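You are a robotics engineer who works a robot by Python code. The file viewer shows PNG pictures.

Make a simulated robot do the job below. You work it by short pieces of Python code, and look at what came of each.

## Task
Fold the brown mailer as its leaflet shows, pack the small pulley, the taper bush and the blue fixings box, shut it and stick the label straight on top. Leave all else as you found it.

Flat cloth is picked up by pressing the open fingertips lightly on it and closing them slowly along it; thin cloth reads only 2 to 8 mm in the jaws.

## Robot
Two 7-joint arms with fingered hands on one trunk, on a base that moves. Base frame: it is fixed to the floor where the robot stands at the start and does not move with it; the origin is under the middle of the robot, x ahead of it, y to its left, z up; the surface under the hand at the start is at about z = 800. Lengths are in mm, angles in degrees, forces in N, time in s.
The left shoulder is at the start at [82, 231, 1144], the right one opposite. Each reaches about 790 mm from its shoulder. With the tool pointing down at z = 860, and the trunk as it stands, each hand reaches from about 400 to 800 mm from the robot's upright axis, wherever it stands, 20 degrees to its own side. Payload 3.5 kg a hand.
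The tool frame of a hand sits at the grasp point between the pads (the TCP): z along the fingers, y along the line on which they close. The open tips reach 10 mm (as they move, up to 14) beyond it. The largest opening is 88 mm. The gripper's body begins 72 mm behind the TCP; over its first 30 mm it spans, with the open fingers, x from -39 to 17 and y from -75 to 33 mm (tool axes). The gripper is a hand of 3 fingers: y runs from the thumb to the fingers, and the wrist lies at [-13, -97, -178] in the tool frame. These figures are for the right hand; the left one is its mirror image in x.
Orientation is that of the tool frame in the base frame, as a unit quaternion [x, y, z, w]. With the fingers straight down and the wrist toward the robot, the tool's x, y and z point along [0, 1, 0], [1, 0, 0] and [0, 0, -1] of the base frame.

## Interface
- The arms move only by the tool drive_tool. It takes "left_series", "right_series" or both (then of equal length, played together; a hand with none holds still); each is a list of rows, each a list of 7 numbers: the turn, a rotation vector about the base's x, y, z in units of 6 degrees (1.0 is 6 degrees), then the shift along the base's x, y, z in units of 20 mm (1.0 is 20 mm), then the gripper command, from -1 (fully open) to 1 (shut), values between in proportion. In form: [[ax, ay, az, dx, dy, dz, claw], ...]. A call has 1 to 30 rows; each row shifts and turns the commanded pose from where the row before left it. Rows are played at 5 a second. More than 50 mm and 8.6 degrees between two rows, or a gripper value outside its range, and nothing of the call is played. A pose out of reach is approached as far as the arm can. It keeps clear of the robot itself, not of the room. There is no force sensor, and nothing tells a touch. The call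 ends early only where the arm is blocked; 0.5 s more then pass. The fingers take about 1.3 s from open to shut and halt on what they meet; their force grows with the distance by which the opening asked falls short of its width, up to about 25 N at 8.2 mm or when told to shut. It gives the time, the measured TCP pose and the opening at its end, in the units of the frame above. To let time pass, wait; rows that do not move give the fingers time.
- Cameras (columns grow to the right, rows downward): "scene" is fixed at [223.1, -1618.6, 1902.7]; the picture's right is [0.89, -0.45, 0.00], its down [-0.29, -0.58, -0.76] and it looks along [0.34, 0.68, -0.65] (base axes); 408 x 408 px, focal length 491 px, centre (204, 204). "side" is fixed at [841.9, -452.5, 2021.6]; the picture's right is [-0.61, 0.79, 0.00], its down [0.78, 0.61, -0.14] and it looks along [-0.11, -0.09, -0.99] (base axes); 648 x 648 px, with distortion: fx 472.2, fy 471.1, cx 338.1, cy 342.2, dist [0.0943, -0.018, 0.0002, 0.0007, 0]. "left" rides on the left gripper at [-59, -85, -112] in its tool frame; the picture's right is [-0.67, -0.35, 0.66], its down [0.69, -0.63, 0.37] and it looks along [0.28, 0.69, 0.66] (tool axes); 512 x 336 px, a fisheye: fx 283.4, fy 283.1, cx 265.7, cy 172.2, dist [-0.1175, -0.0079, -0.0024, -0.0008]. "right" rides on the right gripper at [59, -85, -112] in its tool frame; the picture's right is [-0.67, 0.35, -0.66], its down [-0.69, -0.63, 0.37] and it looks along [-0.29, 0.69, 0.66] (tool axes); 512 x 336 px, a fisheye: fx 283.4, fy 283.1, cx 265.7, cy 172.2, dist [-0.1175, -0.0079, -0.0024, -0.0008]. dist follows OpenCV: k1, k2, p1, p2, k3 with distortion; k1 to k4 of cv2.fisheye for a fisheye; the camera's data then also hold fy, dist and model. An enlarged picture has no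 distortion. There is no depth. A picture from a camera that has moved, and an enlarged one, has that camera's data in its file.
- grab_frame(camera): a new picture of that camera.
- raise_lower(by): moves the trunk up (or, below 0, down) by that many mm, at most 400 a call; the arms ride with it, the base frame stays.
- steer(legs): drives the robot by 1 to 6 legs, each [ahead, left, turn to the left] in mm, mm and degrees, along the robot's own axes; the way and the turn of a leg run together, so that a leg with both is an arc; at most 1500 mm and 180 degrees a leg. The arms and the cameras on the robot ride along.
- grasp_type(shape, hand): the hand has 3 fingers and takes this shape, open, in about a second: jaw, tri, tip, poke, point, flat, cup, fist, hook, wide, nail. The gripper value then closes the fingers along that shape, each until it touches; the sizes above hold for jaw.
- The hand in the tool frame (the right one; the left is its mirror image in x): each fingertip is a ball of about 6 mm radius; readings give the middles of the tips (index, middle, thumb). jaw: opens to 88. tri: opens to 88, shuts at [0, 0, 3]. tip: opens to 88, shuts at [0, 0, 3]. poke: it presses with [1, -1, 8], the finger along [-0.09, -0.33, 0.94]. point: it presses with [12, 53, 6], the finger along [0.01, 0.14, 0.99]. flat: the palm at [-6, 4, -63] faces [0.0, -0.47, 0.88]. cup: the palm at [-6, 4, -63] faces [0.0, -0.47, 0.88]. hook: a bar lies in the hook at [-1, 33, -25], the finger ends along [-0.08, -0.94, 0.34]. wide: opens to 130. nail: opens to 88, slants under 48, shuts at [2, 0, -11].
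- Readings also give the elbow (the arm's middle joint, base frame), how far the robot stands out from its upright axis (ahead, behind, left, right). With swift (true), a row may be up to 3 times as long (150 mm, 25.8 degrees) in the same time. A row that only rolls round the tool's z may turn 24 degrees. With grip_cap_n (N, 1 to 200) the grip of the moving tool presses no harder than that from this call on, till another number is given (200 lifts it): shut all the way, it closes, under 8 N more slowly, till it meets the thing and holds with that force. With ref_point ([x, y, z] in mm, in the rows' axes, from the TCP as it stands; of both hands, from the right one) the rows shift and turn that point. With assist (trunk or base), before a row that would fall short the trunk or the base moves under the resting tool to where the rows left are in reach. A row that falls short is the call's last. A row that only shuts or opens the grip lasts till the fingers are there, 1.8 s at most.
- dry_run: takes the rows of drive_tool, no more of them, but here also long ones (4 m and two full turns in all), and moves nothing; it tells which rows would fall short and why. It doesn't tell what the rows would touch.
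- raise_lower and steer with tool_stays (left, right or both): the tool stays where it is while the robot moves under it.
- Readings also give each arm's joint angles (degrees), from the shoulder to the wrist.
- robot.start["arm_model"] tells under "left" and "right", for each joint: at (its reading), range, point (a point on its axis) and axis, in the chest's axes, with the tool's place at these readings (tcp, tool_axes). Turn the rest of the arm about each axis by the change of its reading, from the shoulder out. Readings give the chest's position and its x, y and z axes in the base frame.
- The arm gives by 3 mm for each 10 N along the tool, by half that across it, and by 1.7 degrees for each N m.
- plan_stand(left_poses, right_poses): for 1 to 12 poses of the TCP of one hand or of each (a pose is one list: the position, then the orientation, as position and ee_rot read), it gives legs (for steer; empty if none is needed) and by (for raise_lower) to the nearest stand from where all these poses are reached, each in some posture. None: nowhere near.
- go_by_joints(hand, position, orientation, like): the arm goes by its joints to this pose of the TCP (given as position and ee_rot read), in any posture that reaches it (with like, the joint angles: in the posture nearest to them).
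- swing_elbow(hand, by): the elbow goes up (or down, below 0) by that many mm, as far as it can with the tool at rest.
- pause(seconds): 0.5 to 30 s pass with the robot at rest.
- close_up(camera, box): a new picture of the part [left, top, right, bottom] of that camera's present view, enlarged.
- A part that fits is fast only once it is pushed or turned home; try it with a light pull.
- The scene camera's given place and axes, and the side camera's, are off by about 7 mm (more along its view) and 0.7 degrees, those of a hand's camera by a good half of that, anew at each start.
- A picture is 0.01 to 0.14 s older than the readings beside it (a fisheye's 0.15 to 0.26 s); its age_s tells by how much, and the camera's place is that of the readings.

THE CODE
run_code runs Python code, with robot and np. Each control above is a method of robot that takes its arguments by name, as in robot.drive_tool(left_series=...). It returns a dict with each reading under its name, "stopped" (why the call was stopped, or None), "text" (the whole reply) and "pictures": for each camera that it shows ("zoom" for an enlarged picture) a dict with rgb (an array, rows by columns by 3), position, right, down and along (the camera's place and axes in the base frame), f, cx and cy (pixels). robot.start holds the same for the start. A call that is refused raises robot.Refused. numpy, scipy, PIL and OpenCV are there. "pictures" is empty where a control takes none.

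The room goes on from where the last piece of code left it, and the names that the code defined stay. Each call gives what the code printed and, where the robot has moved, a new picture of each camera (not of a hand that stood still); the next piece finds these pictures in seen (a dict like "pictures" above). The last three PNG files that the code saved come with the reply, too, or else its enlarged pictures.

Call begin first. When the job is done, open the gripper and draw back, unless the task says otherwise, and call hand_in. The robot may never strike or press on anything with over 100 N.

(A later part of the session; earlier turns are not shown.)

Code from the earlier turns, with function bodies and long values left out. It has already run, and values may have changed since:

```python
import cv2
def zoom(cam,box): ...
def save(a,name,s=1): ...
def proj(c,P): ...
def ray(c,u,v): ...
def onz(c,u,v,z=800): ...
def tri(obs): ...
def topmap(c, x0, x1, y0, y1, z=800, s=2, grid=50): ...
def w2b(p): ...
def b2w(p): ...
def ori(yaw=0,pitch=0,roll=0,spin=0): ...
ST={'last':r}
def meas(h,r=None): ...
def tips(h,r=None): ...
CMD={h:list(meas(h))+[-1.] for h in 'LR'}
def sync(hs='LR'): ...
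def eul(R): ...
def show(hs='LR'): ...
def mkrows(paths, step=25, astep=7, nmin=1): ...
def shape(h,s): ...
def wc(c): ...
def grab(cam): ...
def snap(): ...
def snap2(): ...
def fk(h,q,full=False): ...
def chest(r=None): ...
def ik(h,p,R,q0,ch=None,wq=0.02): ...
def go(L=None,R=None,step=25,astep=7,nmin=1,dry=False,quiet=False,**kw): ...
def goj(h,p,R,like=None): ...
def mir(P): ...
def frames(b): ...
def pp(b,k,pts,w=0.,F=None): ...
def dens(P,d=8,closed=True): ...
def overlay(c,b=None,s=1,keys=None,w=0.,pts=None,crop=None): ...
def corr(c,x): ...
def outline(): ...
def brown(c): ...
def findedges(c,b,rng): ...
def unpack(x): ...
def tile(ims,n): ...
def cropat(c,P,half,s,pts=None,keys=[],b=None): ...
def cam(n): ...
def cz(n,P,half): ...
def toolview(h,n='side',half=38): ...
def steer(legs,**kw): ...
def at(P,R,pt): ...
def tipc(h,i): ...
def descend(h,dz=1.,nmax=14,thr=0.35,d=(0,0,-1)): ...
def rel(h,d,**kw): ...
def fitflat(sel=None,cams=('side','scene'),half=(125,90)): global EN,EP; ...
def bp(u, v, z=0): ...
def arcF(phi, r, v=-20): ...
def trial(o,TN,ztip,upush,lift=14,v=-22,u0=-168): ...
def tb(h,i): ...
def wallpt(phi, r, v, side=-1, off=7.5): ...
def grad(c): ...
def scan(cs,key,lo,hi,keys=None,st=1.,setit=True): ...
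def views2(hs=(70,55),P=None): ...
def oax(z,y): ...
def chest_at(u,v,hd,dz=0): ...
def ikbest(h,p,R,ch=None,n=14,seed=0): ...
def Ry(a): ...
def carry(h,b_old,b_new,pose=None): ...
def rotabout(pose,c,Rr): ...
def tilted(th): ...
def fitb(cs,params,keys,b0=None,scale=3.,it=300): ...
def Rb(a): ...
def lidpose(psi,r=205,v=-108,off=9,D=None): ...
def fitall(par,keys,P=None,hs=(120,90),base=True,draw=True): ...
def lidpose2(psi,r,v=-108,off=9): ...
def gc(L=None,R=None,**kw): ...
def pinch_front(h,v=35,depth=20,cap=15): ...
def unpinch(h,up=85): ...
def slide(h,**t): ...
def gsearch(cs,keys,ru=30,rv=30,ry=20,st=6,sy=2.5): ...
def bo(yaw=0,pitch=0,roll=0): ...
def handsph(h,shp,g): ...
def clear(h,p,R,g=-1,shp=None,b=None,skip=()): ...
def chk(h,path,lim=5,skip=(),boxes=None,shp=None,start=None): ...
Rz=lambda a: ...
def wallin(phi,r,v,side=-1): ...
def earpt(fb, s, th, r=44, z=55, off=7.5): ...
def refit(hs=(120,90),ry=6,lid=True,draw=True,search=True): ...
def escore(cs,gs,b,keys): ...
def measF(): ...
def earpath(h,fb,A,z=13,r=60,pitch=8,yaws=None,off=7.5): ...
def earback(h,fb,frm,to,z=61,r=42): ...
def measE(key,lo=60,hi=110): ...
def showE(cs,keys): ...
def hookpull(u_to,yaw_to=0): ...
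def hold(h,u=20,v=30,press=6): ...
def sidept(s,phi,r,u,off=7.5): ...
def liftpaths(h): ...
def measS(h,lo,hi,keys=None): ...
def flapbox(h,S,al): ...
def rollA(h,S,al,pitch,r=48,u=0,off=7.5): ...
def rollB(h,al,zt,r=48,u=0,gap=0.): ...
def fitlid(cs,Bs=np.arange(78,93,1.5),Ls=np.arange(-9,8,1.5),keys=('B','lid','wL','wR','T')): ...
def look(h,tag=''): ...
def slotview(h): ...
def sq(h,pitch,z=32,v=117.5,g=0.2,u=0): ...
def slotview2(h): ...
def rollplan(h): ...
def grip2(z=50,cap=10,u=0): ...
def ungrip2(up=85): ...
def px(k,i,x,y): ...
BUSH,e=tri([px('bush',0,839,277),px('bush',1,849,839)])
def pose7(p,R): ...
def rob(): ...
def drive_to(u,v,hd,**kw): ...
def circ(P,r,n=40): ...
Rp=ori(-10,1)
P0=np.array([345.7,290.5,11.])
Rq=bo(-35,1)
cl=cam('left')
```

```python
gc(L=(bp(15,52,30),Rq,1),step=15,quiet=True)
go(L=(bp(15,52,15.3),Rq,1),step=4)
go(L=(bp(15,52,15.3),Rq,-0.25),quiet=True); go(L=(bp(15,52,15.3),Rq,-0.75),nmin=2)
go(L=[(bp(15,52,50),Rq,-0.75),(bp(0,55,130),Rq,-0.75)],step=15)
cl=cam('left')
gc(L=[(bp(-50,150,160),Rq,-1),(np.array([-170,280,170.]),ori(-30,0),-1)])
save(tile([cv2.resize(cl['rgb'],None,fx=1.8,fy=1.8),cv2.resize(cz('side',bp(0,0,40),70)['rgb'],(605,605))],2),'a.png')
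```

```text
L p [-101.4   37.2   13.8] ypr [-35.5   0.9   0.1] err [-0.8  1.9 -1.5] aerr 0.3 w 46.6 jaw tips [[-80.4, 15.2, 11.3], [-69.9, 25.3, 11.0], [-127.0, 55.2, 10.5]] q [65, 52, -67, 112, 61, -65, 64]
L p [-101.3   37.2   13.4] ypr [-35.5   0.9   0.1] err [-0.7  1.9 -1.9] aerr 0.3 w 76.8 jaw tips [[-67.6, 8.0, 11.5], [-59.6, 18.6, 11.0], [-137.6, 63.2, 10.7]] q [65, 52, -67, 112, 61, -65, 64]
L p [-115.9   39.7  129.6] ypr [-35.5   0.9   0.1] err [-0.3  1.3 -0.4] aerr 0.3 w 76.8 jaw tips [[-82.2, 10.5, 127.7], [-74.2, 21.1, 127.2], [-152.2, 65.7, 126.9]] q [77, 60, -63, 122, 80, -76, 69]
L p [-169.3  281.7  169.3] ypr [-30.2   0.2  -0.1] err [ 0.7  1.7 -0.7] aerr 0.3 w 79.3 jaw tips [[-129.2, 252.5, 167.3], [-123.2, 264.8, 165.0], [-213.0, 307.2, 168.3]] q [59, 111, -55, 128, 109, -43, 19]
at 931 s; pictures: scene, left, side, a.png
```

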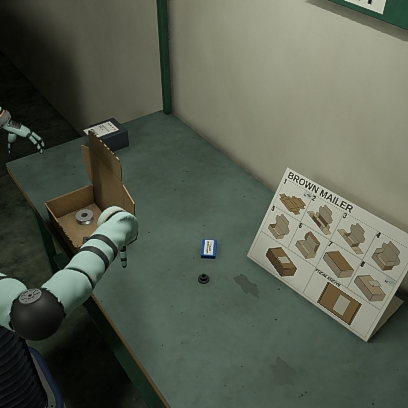

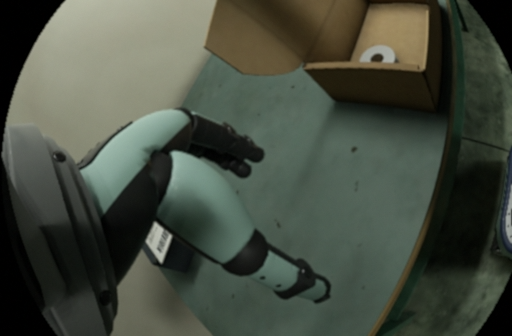

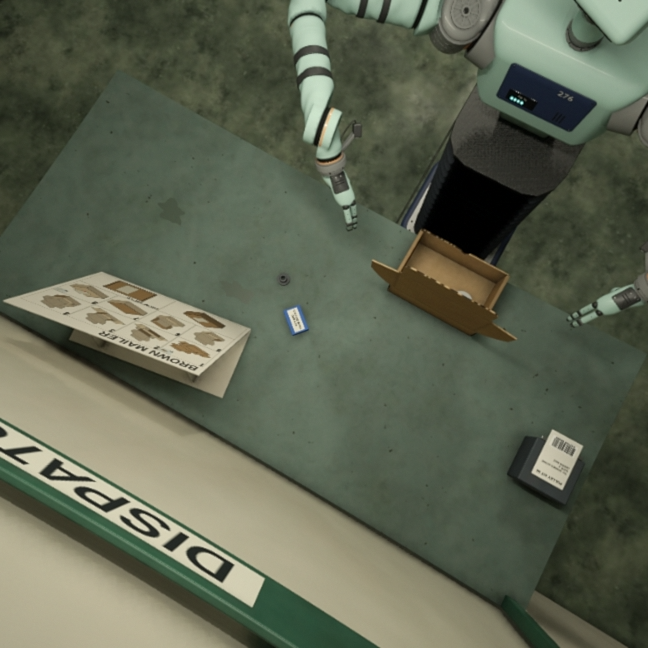

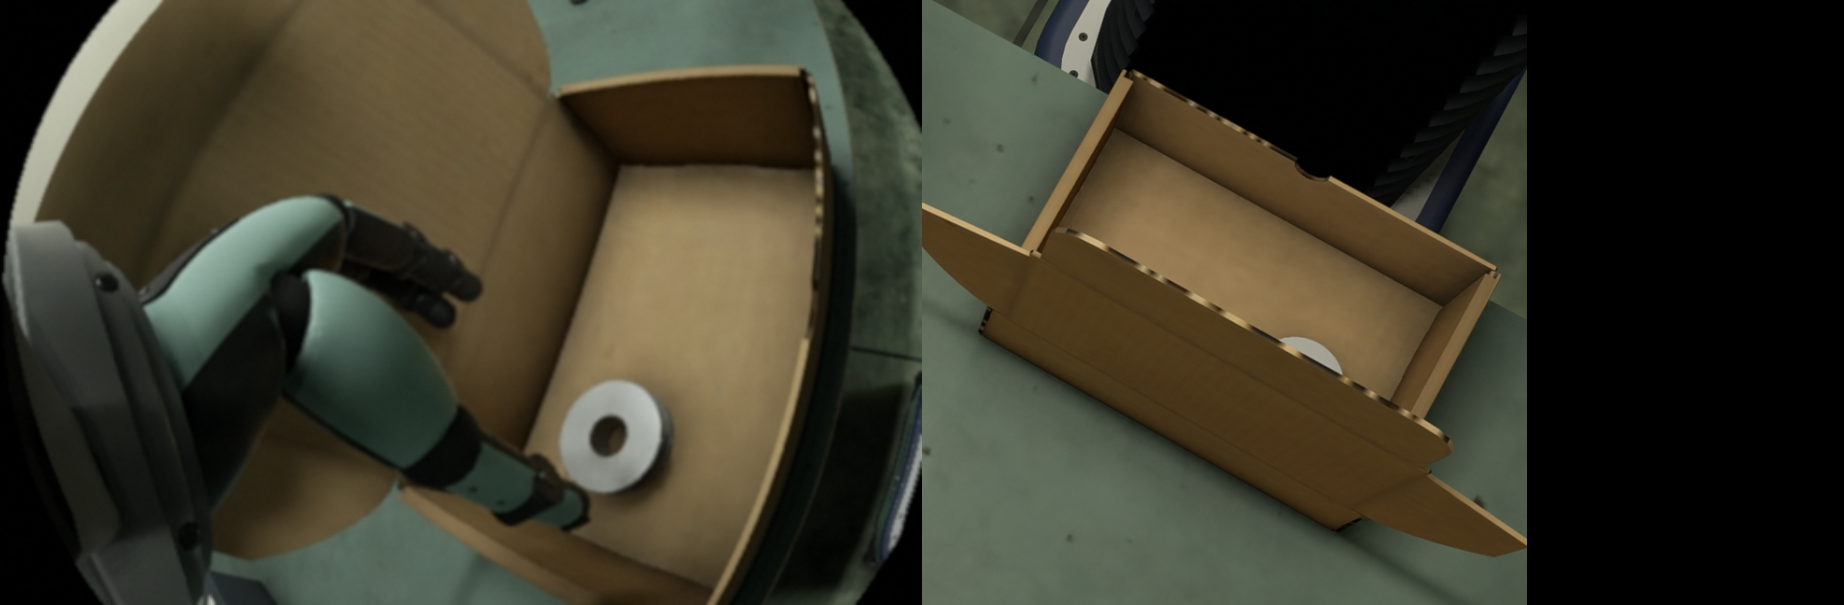

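```python
for ax in [(-485,-150,0),(-485,-110,0)]:
  ch=chest_at(*ax); print(ax)
  for nm,p,yws in [('bush',(70,-396,12),(10,30)),('blue',(151,-310,10),(-40,50)),('pb',bp(25,-8,15),(30,50,70)),('pbl',bp(15,-62,13),(0,30,60,90)),('over',bp(0,-62,130),(30,60,90))]:
    for yw in yws: print('  ',nm,yw,ikbest('R',np.array(p,float),ori(yw,1),ch,n=8)[:2])
```

```text
(-485, -150, 0)
   bush 10 [(38, [87, 70, -100, 106, 54, -44, 86]), (38, [83, 71, -95, 106, 55, -46, 84])]
   bush 30 [(45, [43, 58, -35, 99, 77, -65, 28]), (34, [95, 70, -113, 100, 66, -20, 50])]
   blue -40 [(36, [99, 35, -108, 73, 86, -79, 136]), (30, [104, 33, -117, 73, -131, 73, -84])]
   blue 50 [(51, [55, 28, -18, 68, 80, -83, -7]), (30, [66, 44, -52, 69, -114, 59, 142])]
   pb 30 [(35, [113, 12, -110, 105, 62, -66, 130]), (22, [132, 2, -125, 105, 56, -46, 147])]
   pb 50 [(38, [105, 20, -104, 106, 54, -54, 101]), (19, [130, 7, -128, 105, 34, -33, 139])]
   pb 70 [(41, [106, 23, -106, 102, 58, -33, 69]), (34, [54, 11, -53, 102, 65, -88, 34])]
   pbl 0 [(20, [123, 7, -116, 110, -144, 78, -59]), (18, [120, 8, -115, 110, -146, 81, -62])]
   pbl 30 [(27, [108, 22, -109, 117, 56, -72, 132]), (27, [122, 15, -120, 116, 52, -60, 144])]
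   pbl 60 [(30, [42, 14, -46, 114, 60, -99, 41]), (29, [97, 32, -101, 115, 51, -50, 83])]
   pbl 90 [(38, [69, 31, -69, 106, 86, -64, 11]), (26, [115, 27, -121, 106, 74, -6, 29])]
   over 30 [(19, [137, 26, -112, 125, 71, -57, 133]), (18, [132, 28, -107, 126, -141, 63, -84])]
   over 60 [(20, [88, 36, -70, 124, 79, -80, 73]), (20, [125, 37, -107, 124, 64, -39, 89])]
   over 90 [(29, [88, 38, -70, 115, 99, -63, 22]), (18, [63, 20, -42, 114, -146, 104, 144])]
(-485, -110, 0)
   bush 10 [(42, [32, 47, -17, 102, 63, -83, 45]), (40, [87, 75, -103, 104, 55, -37, 79])]
   bush 30 [(47, [41, 63, -34, 97, 82, -61, 20]), (21, [102, 71, -126, 98, 76, -9, 37])]
   blue -40 [(38, [96, 41, -105, 77, 82, -79, 134]), (30, [103, 39, -117, 77, -133, 71, -85])]
   blue 50 [(55, [54, 32, -17, 67, 85, -83, -10]), (36, [64, 48, -51, 68, -109, 60, 136])]
   pb 30 [(31, [111, 19, -110, 113, 58, -68, 131]), (24, [125, 12, -123, 112, 53, -54, 144])]
   pb 50 [(31, [100, 28, -102, 113, 52, -57, 98]), (6, [104, 27, -106, 113, -158, 53, -106])]
   pb 70 [(36, [59, 23, -59, 108, 69, -80, 37]), (35, [102, 30, -105, 109, 56, -35, 67])]
   pbl 0 [(13, [120, 14, -117, 118, -151, 82, -59]), (10, [19, -13, -42, 116, 12, -125, 77])]
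   pbl 30 [(21, [112, 26, -116, 123, 50, -68, 137]), (21, [100, 31, -105, 123, 54, -77, 127])]
   pbl 60 [(24, [50, 29, -55, 120, 64, -87, 47]), (24, [93, 40, -100, 120, 50, -50, 79])]
   pbl 90 [(33, [68, 39, -69, 111, 88, -61, 8]), (27, [57, 33, -56, 111, -135, 76, 145])]
   over 30 [(12, [134, 34, -112, 132, 67, -60, 132]), (12, [128, 36, -108, 132, -146, 66, -86])]
   over 60 [(14, [86, 44, -69, 130, 80, -77, 70]), (14, [122, 45, -107, 130, 64, -41, 85])]
   over 90 [(24, [86, 46, -69, 120, 101, -62, 19]), (23, [61, 27, -40, 119, -141, 103, 143])]
at 931 s; pictures: none, as the robot has not moved
```

```python
gc(L=(np.array([-190,400,170.]),ori(-15,0),-1),R=(np.array([-170,-420,190.]),ori(45,0),-1))
print(ikbest('R',np.array([-110,-420,170.]),ori(20,0),chest_at(*rob())))
goj('R',np.array([-110,-420,170.]),ori(20,0),like=[50,75,-40,110,90,-65,45])
drive_to(-490,-160,0); show('LR')
```

```text
L p [-190.   400.4  166.9] ypr [-15.1   0.2   0. ] err [ 0.   0.4 -3.1] aerr 0.2 w 79.3 jaw tips [[-143.7, 382.7, 164.8], [-141.1, 396.1, 162.6], [-238.8, 413.7, 166.0]] q [56, 125, -65, 120, 123, -32, 0]
R p [-170.1 -419.6  189.9] ypr [45.1  0.1  0.1] err [-0.1  0.4 -0.1] aerr 0.2 w 80.9 jaw tips [[-138.1, -380.9, 188.1], [-128.4, -389.9, 186.9], [-205.2, -455.3, 188.9]] q [72, 113, -68, 115, -66, 53, 130]
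[(33, [40, 97, -27, 111, 107, -60, 27]), (32, [55, 101, -46, 112, 108, -54, 25]), (32, [64, 102, -57, 112, 109, -51, 24]), (31, [90, 104, -86, 113, 108, -47, 22])]
R p [-110.4 -420.7  170.2] ypr [20.1 -0.1 -0.2] err [-0.4 -0.7  0.2] aerr 0.3 w 80.9 jaw tips [[-66.4, -399.1, 168.7], [-60.1, -411.5, 167.1], [-157.3, -438.2, 169.4]] q [41, 100, -31, 112, 108, -56, 26]
robot at [-484.6 -159.5] -0.1999999999999993 None []
L p [-75.3 286.8 168.9] ypr [-14.9   0.1   0.2] err [0. 0. 0.] aerr 0.0 w 79.3 jaw tips [[-28.9, 269.2, 166.7], [-26.4, 282.7, 164.6], [-124.1, 299.9, 168.0]] q [60, 125, -68, 121, 123, -34, 1]
R p [   6.4 -535.4  169.6] ypr [20.2 -0.2 -0.1] err [0. 0. 0.] aerr 0.0 w 80.9 jaw tips [[50.3, -513.6, 168.0], [56.7, -526.0, 166.4], [-40.5, -553.0, 168.9]] q [41, 100, -31, 112, 108, -56, 26]
at 943 s; pictures: scene, right, left, side
```

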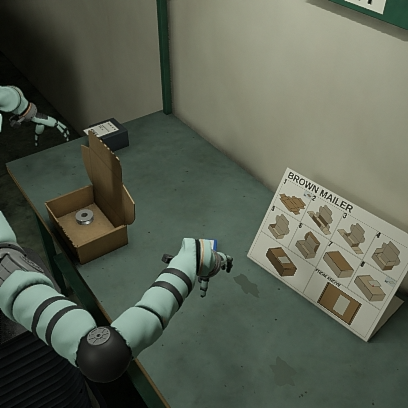

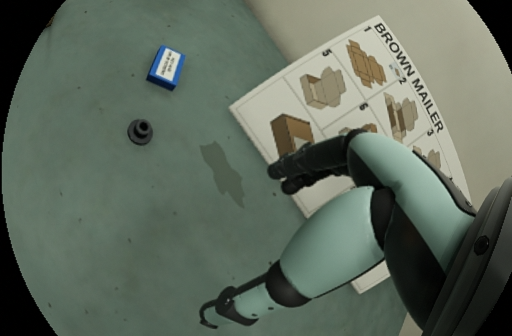

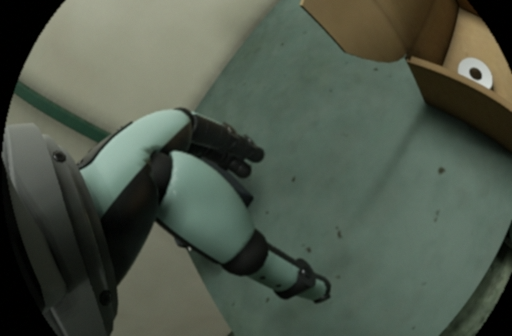

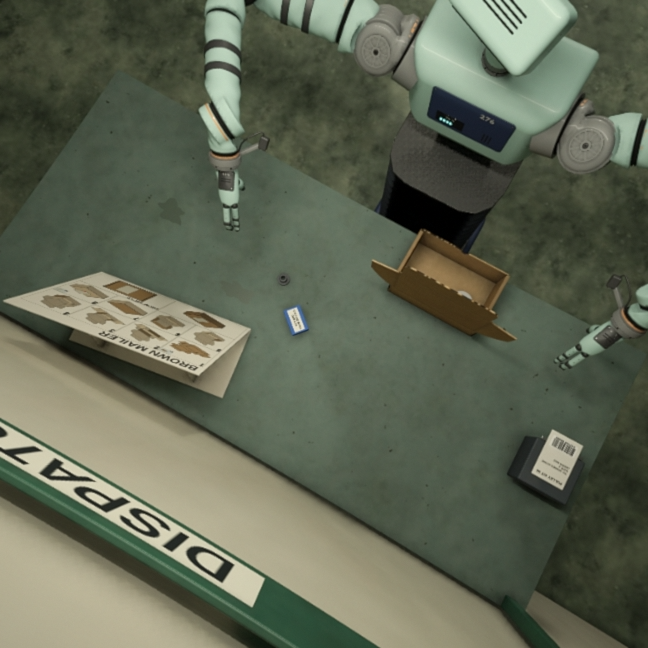

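```python
Rb=ori(20,0); Pb=at([BUSH[0],BUSH[1],15],Rb,[-1.5,0,0])[0]
gc(R=[(Pb+[0,-20,80],Rb,-0.1),(Pb+[0,0,28],Rb,-0.1)],step=18)
cr=cam('right')
save(overlay(cr,s=2.5,keys=[],pts=np.vstack([circ(BUSH,10,16),circ([BUSH[0],BUSH[1],4.5],16.8,24),tips('R')])),'a.png')
```

```text
R p [  69.5 -394.2   42.4] ypr [20.3 -0.2 -0.1] err [-0.   0.1 -0.6] aerr 0.4 w 47.9 jaw tips [[96.1, -379.9, 39.6], [100.8, -392.4, 39.4], [40.9, -404.8, 39.5]] q [52, 64, -45, 105, 73, -68, 51]
at 950 s; pictures: scene, right, side, a.png
```

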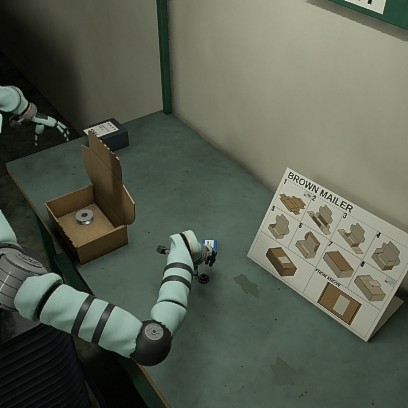

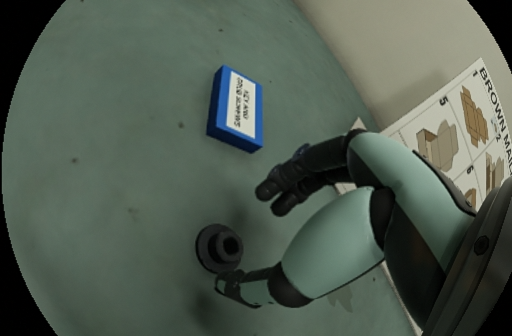

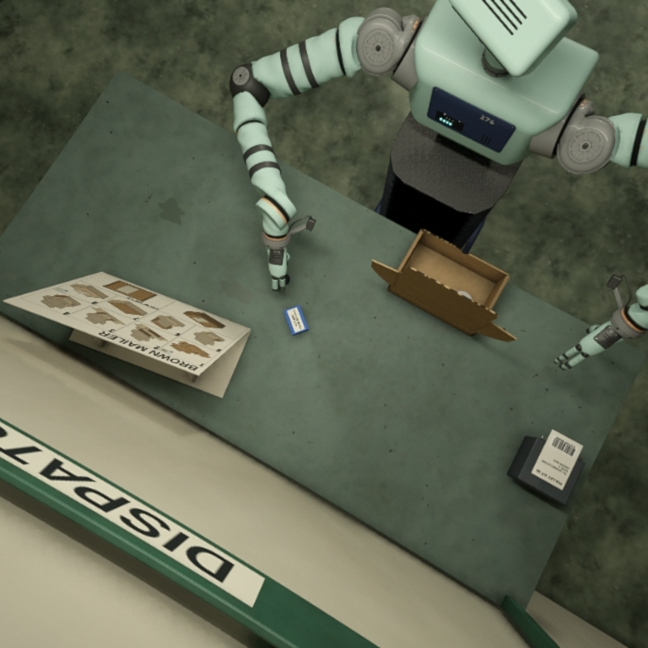

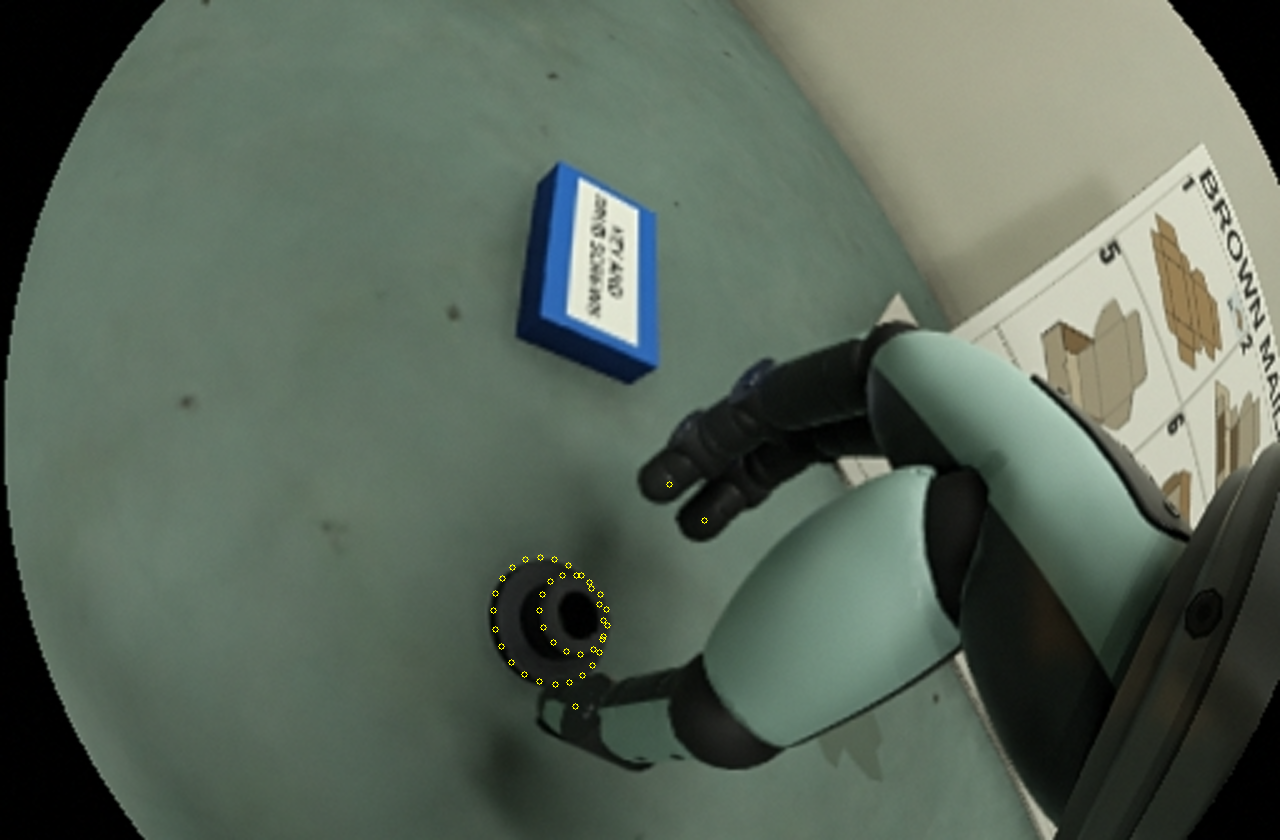

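```python
Pb[2]=15.6
gc(R=(Pb,Rb,-0.1),step=8)
go(R=(Pb,Rb,0.35),nmin=2,quiet=True)
go(R=(Pb,Rb,1),grip_cap_n=12)
go(R=(Pb+[0,0,35],Rb,1),step=9)
save(tile([cv2.resize(cam('right')['rgb'],None,fx=1.8,fy=1.8),cv2.resize(cz('scene',Pb+[0,0,35],26)['rgb'],(605,605))],2),'a.png')
```

```text
R p [  69.5 -394.    16.1] ypr [20.3 -0.3 -0.2] err [-0.1  0.3  0.5] aerr 0.5 w 47.9 jaw tips [[96.0, -379.7, 13.2], [100.7, -392.1, 13.1], [40.8, -404.6, 13.3]] q [49, 62, -46, 103, 69, -65, 50]
R p [  69.5 -394.    16.6] ypr [20.3 -0.1 -0.2] err [-0.1  0.3  1. ] aerr 0.4 w 17.3 jaw tips [[77.5, -385.7, 13.3], [85.5, -396.8, 13.9], [52.4, -400.7, 14.8]] q [49, 62, -46, 104, 69, -65, 50]
R p [  69.6 -393.7   51.6] ypr [20.3 -0.1 -0.2] err [0.  0.6 1. ] aerr 0.4 w 12.9 jaw tips [[74.1, -386.6, 48.5], [84.8, -398.0, 49.2], [56.2, -399.3, 49.3]] q [52, 65, -45, 106, 74, -69, 51]
at 960 s; pictures: scene, right, side, a.png
```

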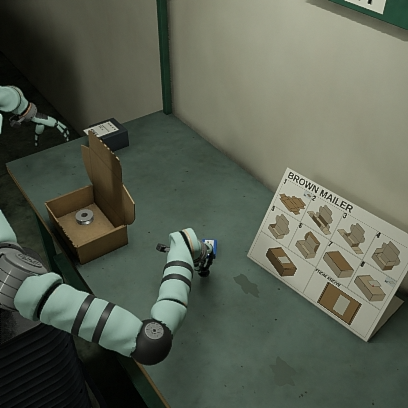

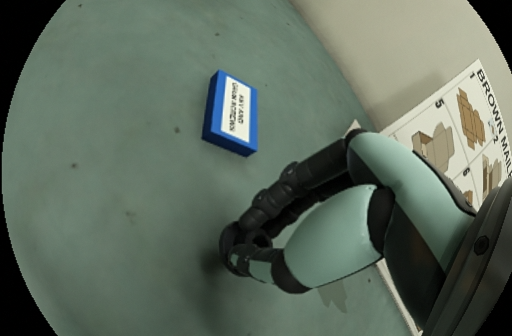

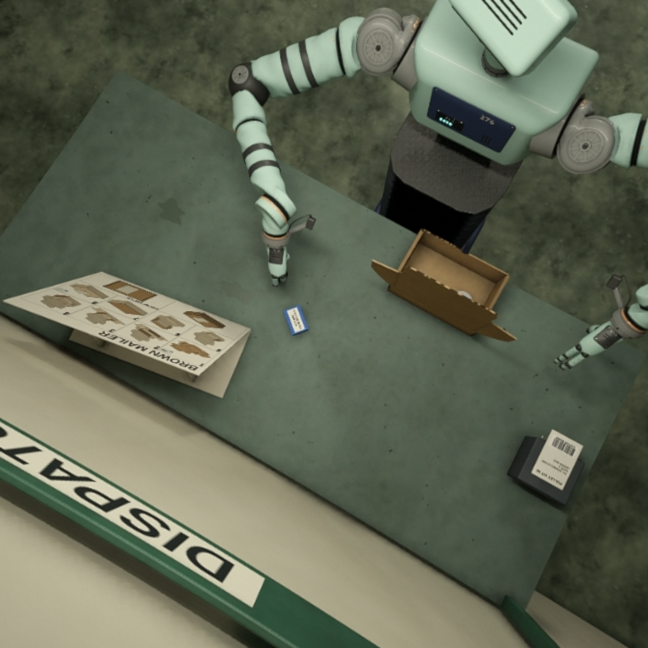

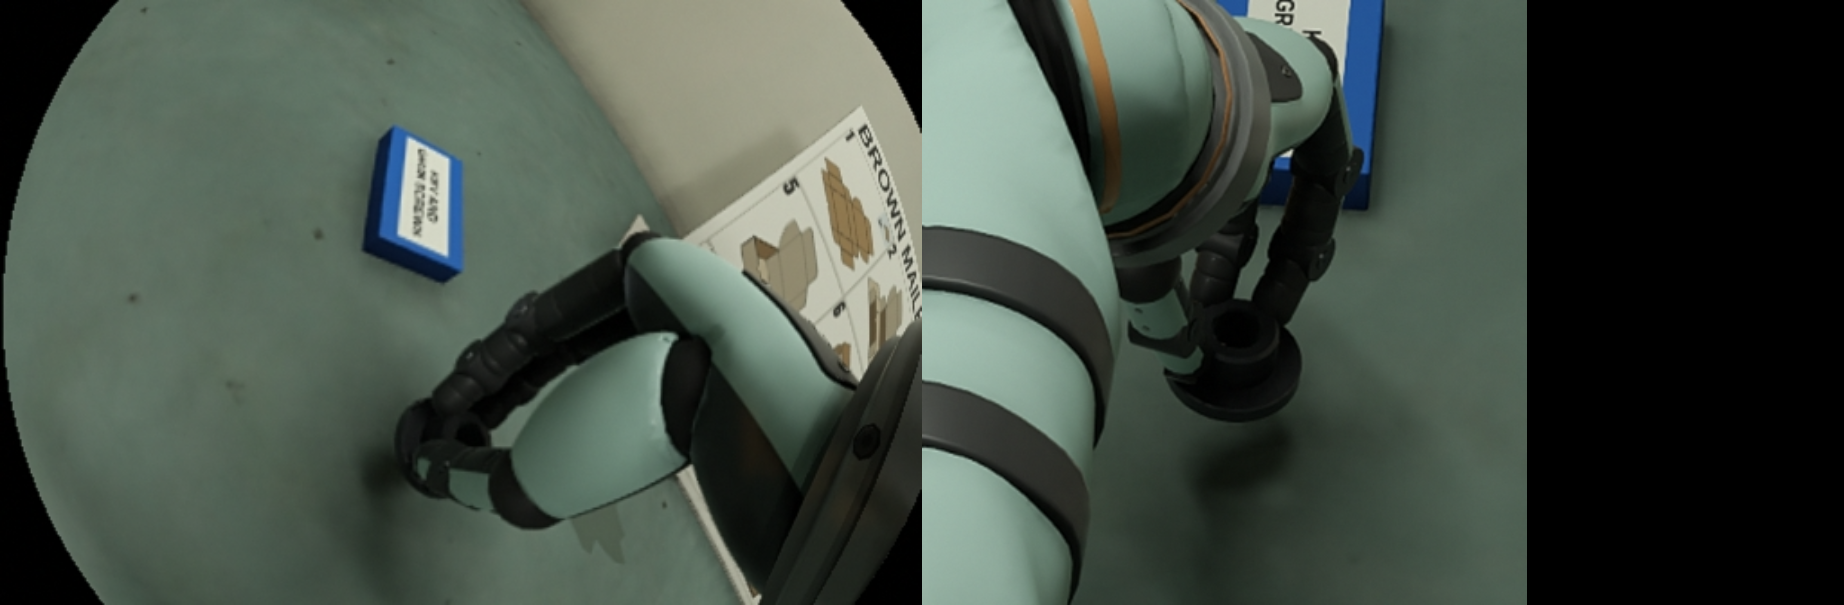

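```python
go(R=(Pb+[0,0,0.3],Rb,1),step=9)
go(R=(Pb+[0,0,0.3],Rb,0.3),quiet=True); go(R=(Pb+[0,0,0.3],Rb,-0.3),nmin=2,quiet=True)
go(R=(Pb+[0,0,25],Rb,-0.3),step=10)
cr=cam('right')
save(overlay(cr,s=2.5,keys=[],pts=np.vstack([circ(BUSH,10,16),circ([BUSH[0],BUSH[1],4.5],16.8,24),tips('R')])),'a.png')
```

```text
R p [  69.7 -393.1   16.4] ypr [20.3 -0.2 -0.1] err [0.1 1.2 0.5] aerr 0.4 w 11.0 jaw tips [[73.8, -386.7, 14.0], [84.2, -397.0, 12.8], [56.7, -398.8, 14.0]] q [49, 62, -46, 103, 69, -65, 50]
R p [  69.7 -393.9   40.5] ypr [20.2 -0.2 -0.1] err [ 0.1  0.4 -0.1] aerr 0.3 w 57.1 jaw tips [[99.6, -377.0, 37.7], [104.9, -392.1, 37.7], [37.0, -406.3, 37.5]] q [51, 64, -45, 105, 72, -68, 51]
at 969 s; pictures: scene, right, side, a.png
```

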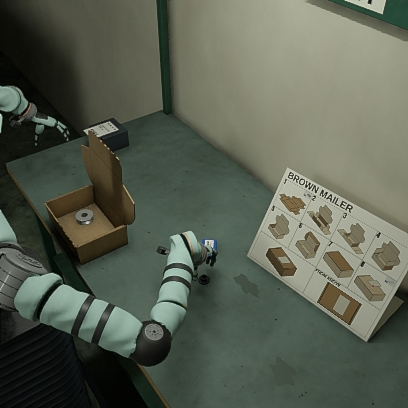

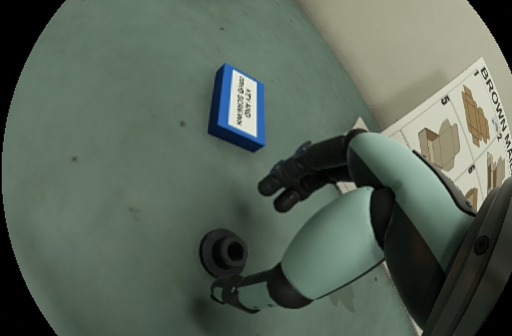

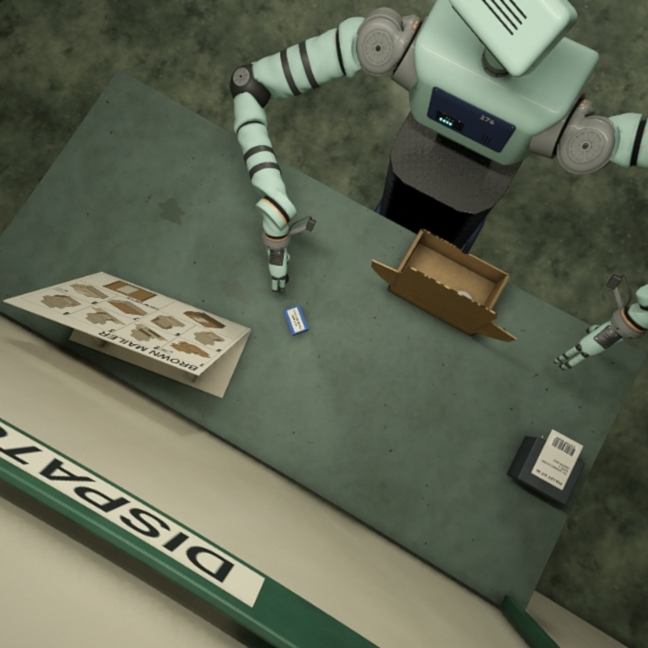

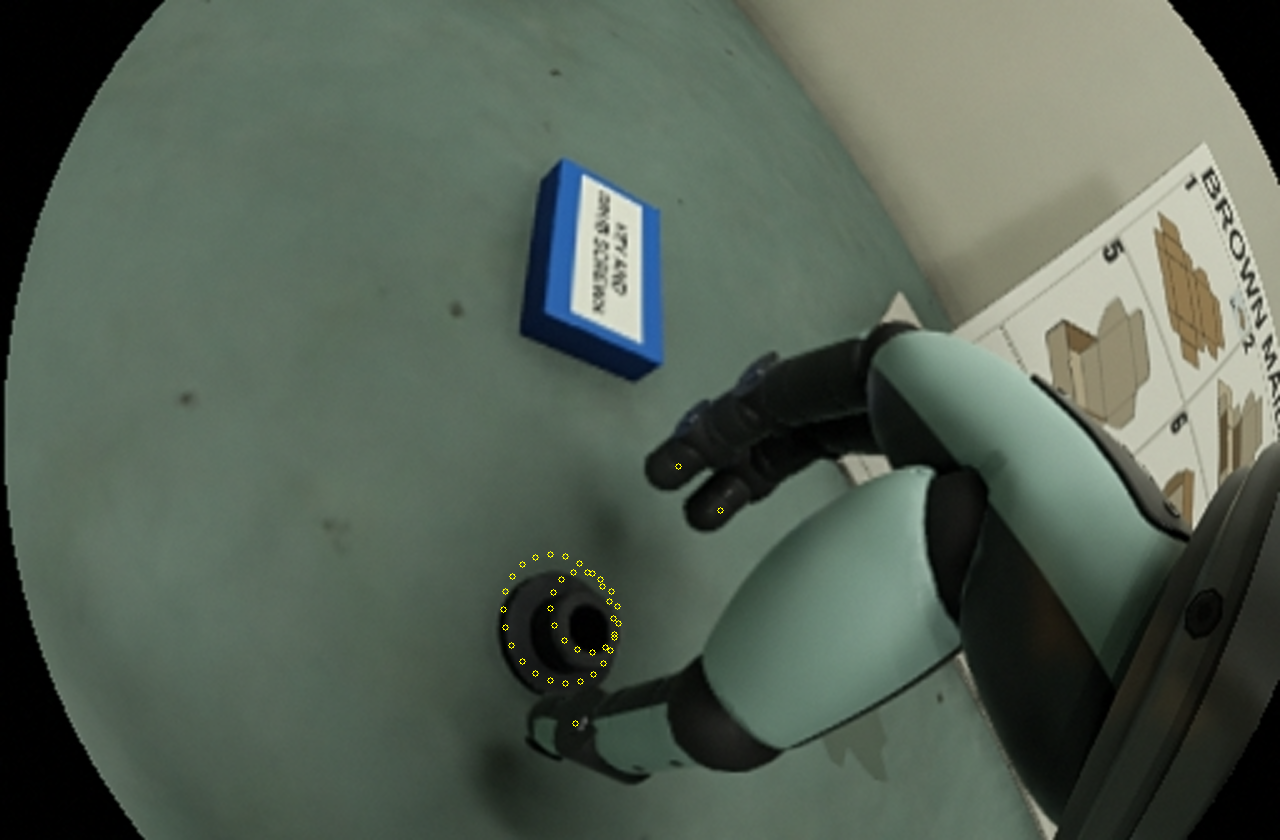

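```python
B2=onz(cr,588.5/2.5-0.3,627/2.5-0.3,16.5); print(B2)
Pb=at([B2[0],B2[1],14.6],Rb,[-1.0,0,0])[0]
gc(R=[(Pb+[0,0,20],Rb,-0.1),(Pb,Rb,-0.1)],step=8)
go(R=(Pb,Rb,0.4),nmin=2,quiet=True)
go(R=(Pb,Rb,0.65),nmin=3,grip_cap_n=8)
go(R=(Pb+[0,0,15],Rb,0.65),step=6)
ST['last']=robot.pause(seconds=3); show('R')
save(tile([cv2.resize(cam('right')['rgb'],None,fx=1.8,fy=1.8),cv2.resize(cz('scene',Pb+[0,0,15],20)['rgb'],(605,605))],2),'a.png')
```

```text
[  67.4 -398.8   16.5]
R p [  66.7 -397.3   15.4] ypr [20.3 -0.2 -0.1] err [-0.4  0.5  0.8] aerr 0.4 w 47.7 jaw tips [[92.6, -381.6, 12.4], [99.5, -396.4, 12.6], [37.8, -407.5, 12.5]] q [48, 62, -46, 104, 69, -64, 49]
R p [  66.7 -397.3   15.4] ypr [20.3 -0.1 -0.2] err [-0.4  0.5  0.8] aerr 0.4 w 20.7 jaw tips [[77.4, -388.7, 13.1], [85.4, -400.6, 12.0], [55.5, -401.7, 14.6]] q [48, 63, -46, 104, 69, -64, 49]
R p [  67.5 -398.5   31.1] ypr [20.3 -0.2 -0.1] err [ 0.4 -0.6  1.5] aerr 0.4 w 20.7 jaw tips [[78.1, -389.8, 28.7], [86.1, -401.7, 27.7], [56.2, -402.9, 30.3]] q [50, 64, -45, 105, 71, -66, 50]
R p [  67.5 -398.5   31. ] ypr [20.3 -0.2 -0.1] err [ 0.4 -0.6  1.4] aerr 0.4 w 15.5 jaw tips [[77.1, -389.5, 27.7], [84.9, -402.5, 27.1], [54.2, -403.6, 28.7]] q [50, 64, -45, 105, 71, -66, 50]
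at 984 s; pictures: scene, right, side, a.png
```

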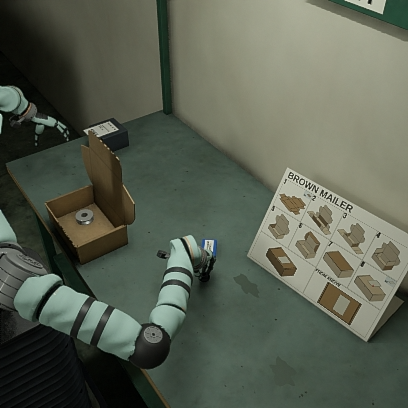

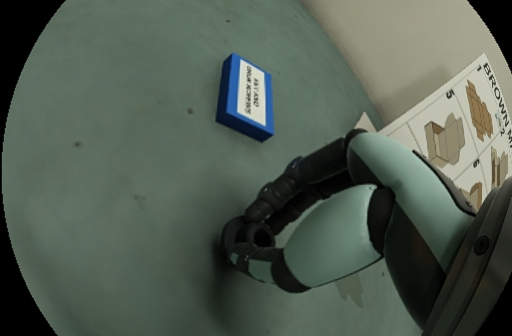

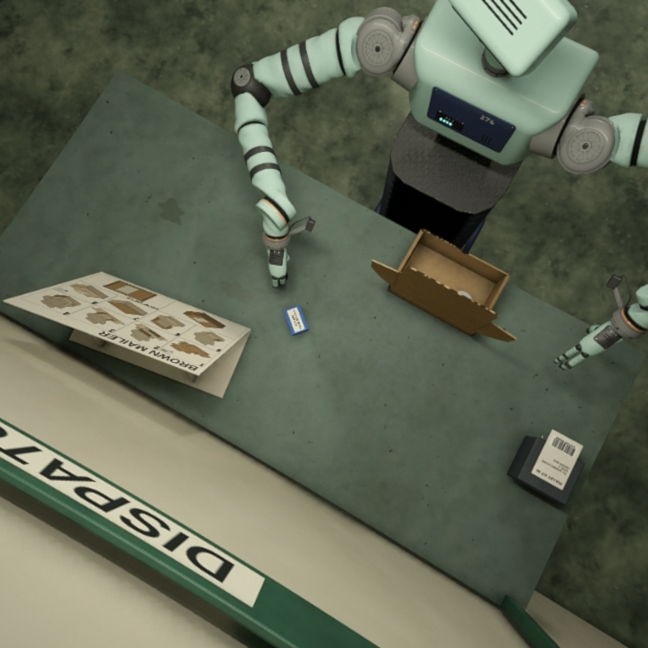

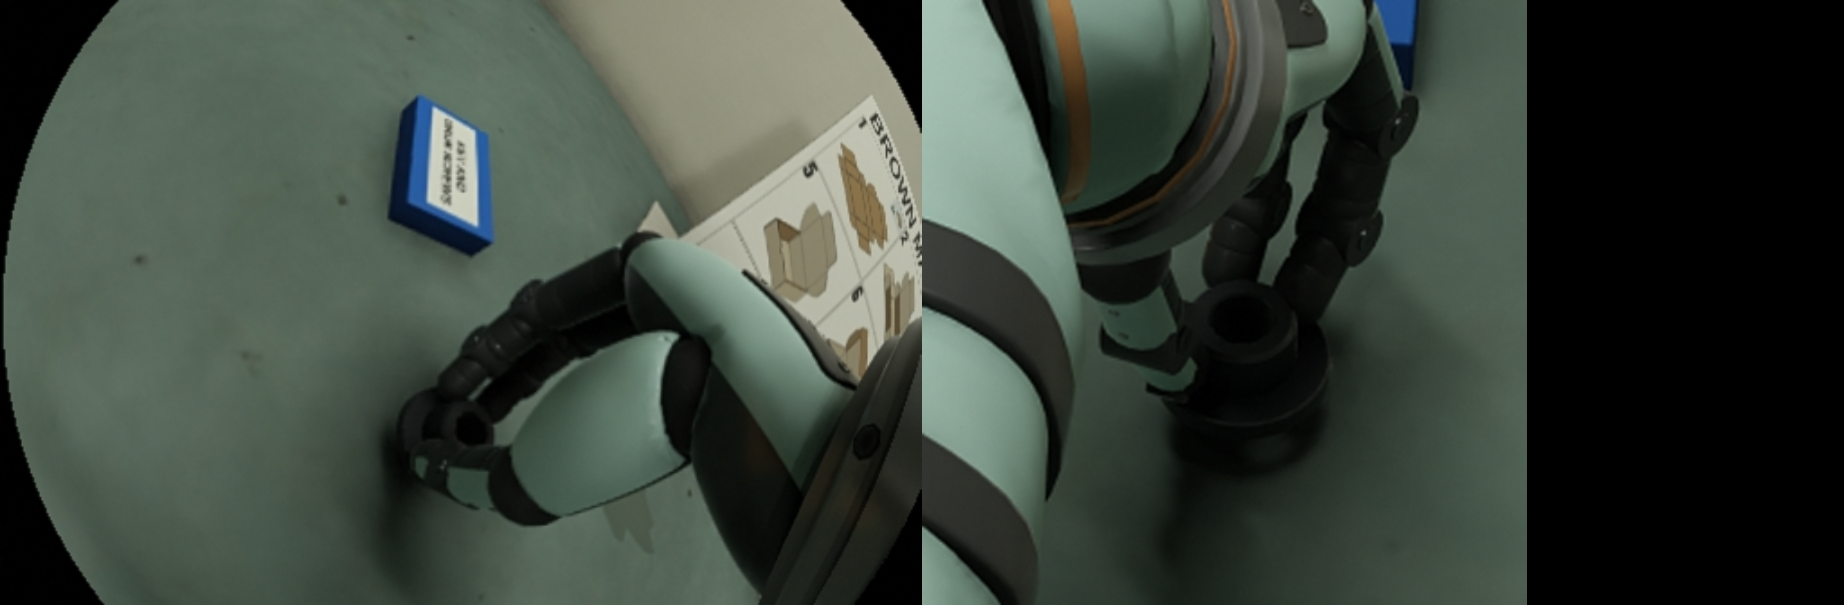

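```python
ST['last']=robot.pause(seconds=4); show('R')
cs_=cz('scene',Pb+[0,0,15],20); cr=cam('right')
ims=[]
for z in (0,15):
    pts=np.vstack([circ([69,-401,16.5+z],10,16),circ([69,-401,4.5+z],16.8,24)])
    ims.append(overlay(cs_,s=1.5,keys=[],pts=pts))
ims.append(overlay(cr,s=4,keys=[],pts=np.vstack([pts,tips('R')]))[650:1262,700:1312])
save(tile(ims,3),'a.png')
```

```text
R p [  67.5 -398.5   31. ] ypr [20.3 -0.2 -0.1] err [ 0.4 -0.6  1.4] aerr 0.4 w 17.1 jaw tips [[77.8, -389.2, 27.2], [84.0, -402.7, 27.6], [54.6, -403.0, 29.0]] q [50, 64, -45, 105, 71, -66, 50]
at 992 s; pictures: scene, side, a.png
```

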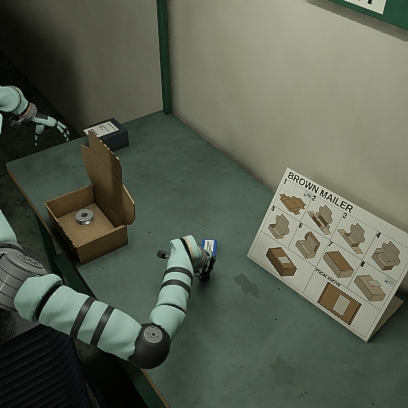

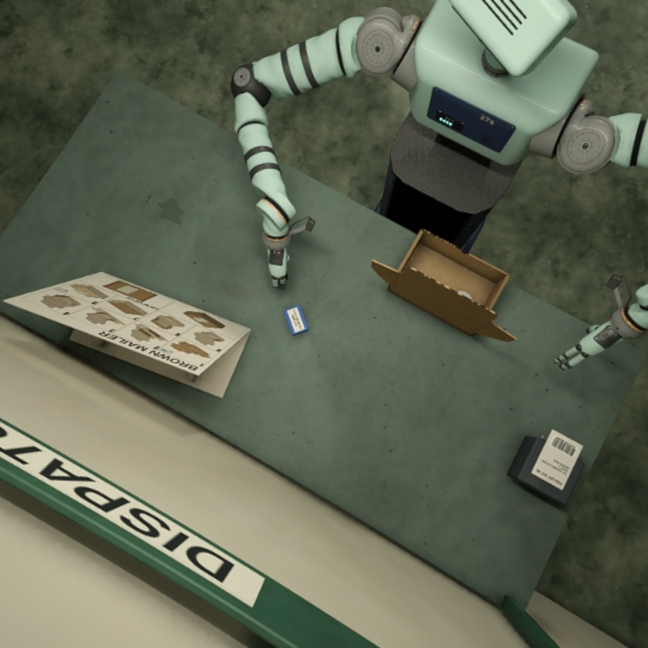

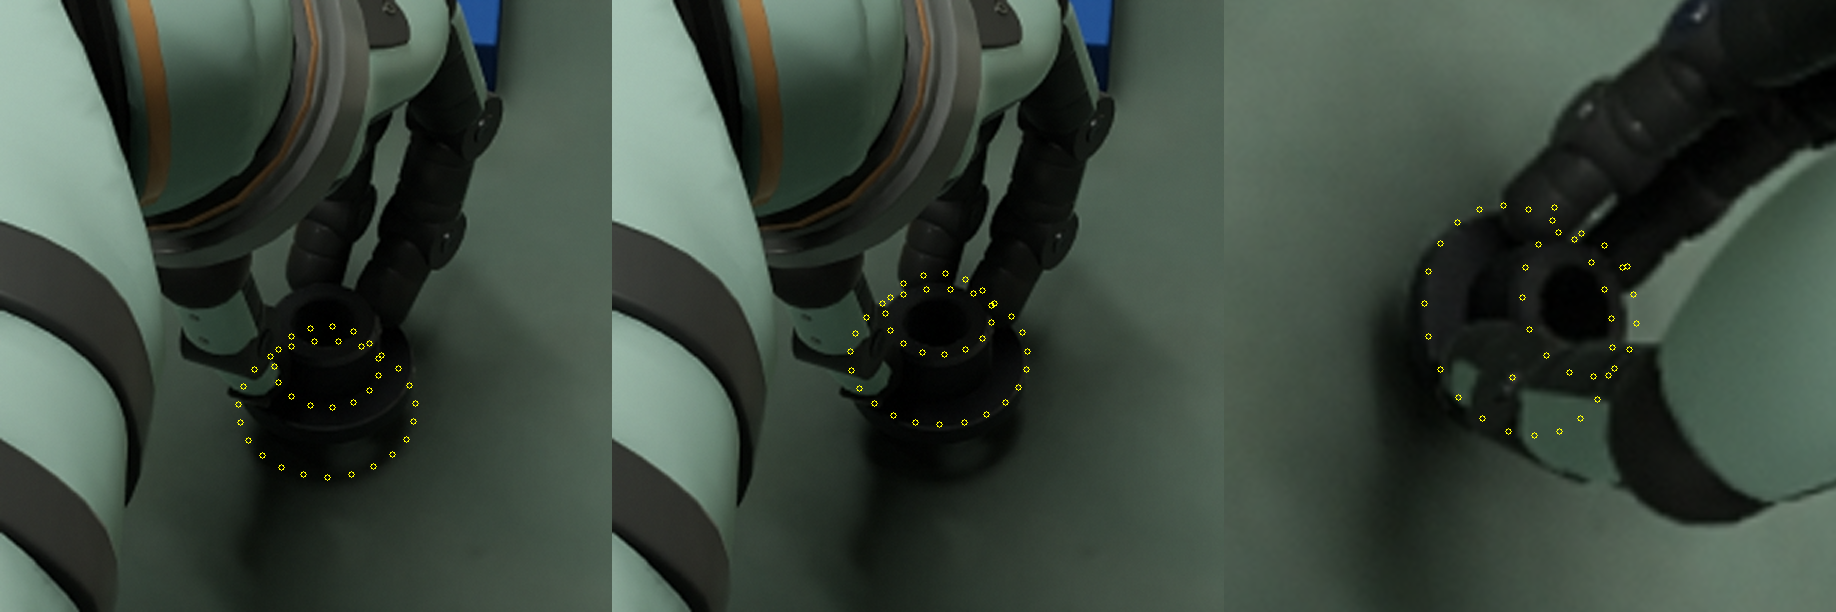

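```python
g=0.65; Rq=bo(55,0)
path=[(np.array([-40,-340,45.]),ori(35,0),g),(np.array([-115,-250,118.]),Rq,g),(bp(0,-100,120),Rq,g),(bp(28,-14,100),Rq,g),(bp(28,-14,35),Rq,g)]
chk('R',path+[(bp(28,-14,17.5),Rq,g),(bp(28,-14,17.5),Rq,0.1),(bp(28,-14,100),Rq,0.1)],lim=18)
gc(R=path,step=16,astep=4)
save(overlay(cam('right'),s=2.5,keys=['base','F','B','SL','SR','iL','iR','lid']),'a.png')
```

```text
near R {'thtip/base': (6, 5), 'ixtip/base': (6, 6), 'mdtip/base': (5, 5), 'thtip/table': (9, 5), 'ixtip/table': (9, 6), 'mdtip/table': (8, 5), 'md2/base': (15, 5), 'md2/table': (18, 5), 'md1/B': (16, 6), 'md2/B': (17, 6)}
R p [-87.  -30.7  35.5] ypr [54.8  0.2 -0.1] err [1.  0.1 0.5] aerr 0.3 w 16.5 jaw tips [[-83.9, -17.6, 33.8], [-71.0, -24.9, 32.2], [-95.1, -41.7, 33.4]] q [72, 19, -69, 106, 63, -83, 67]
at 1004 s; pictures: scene, right, side, a.png
```

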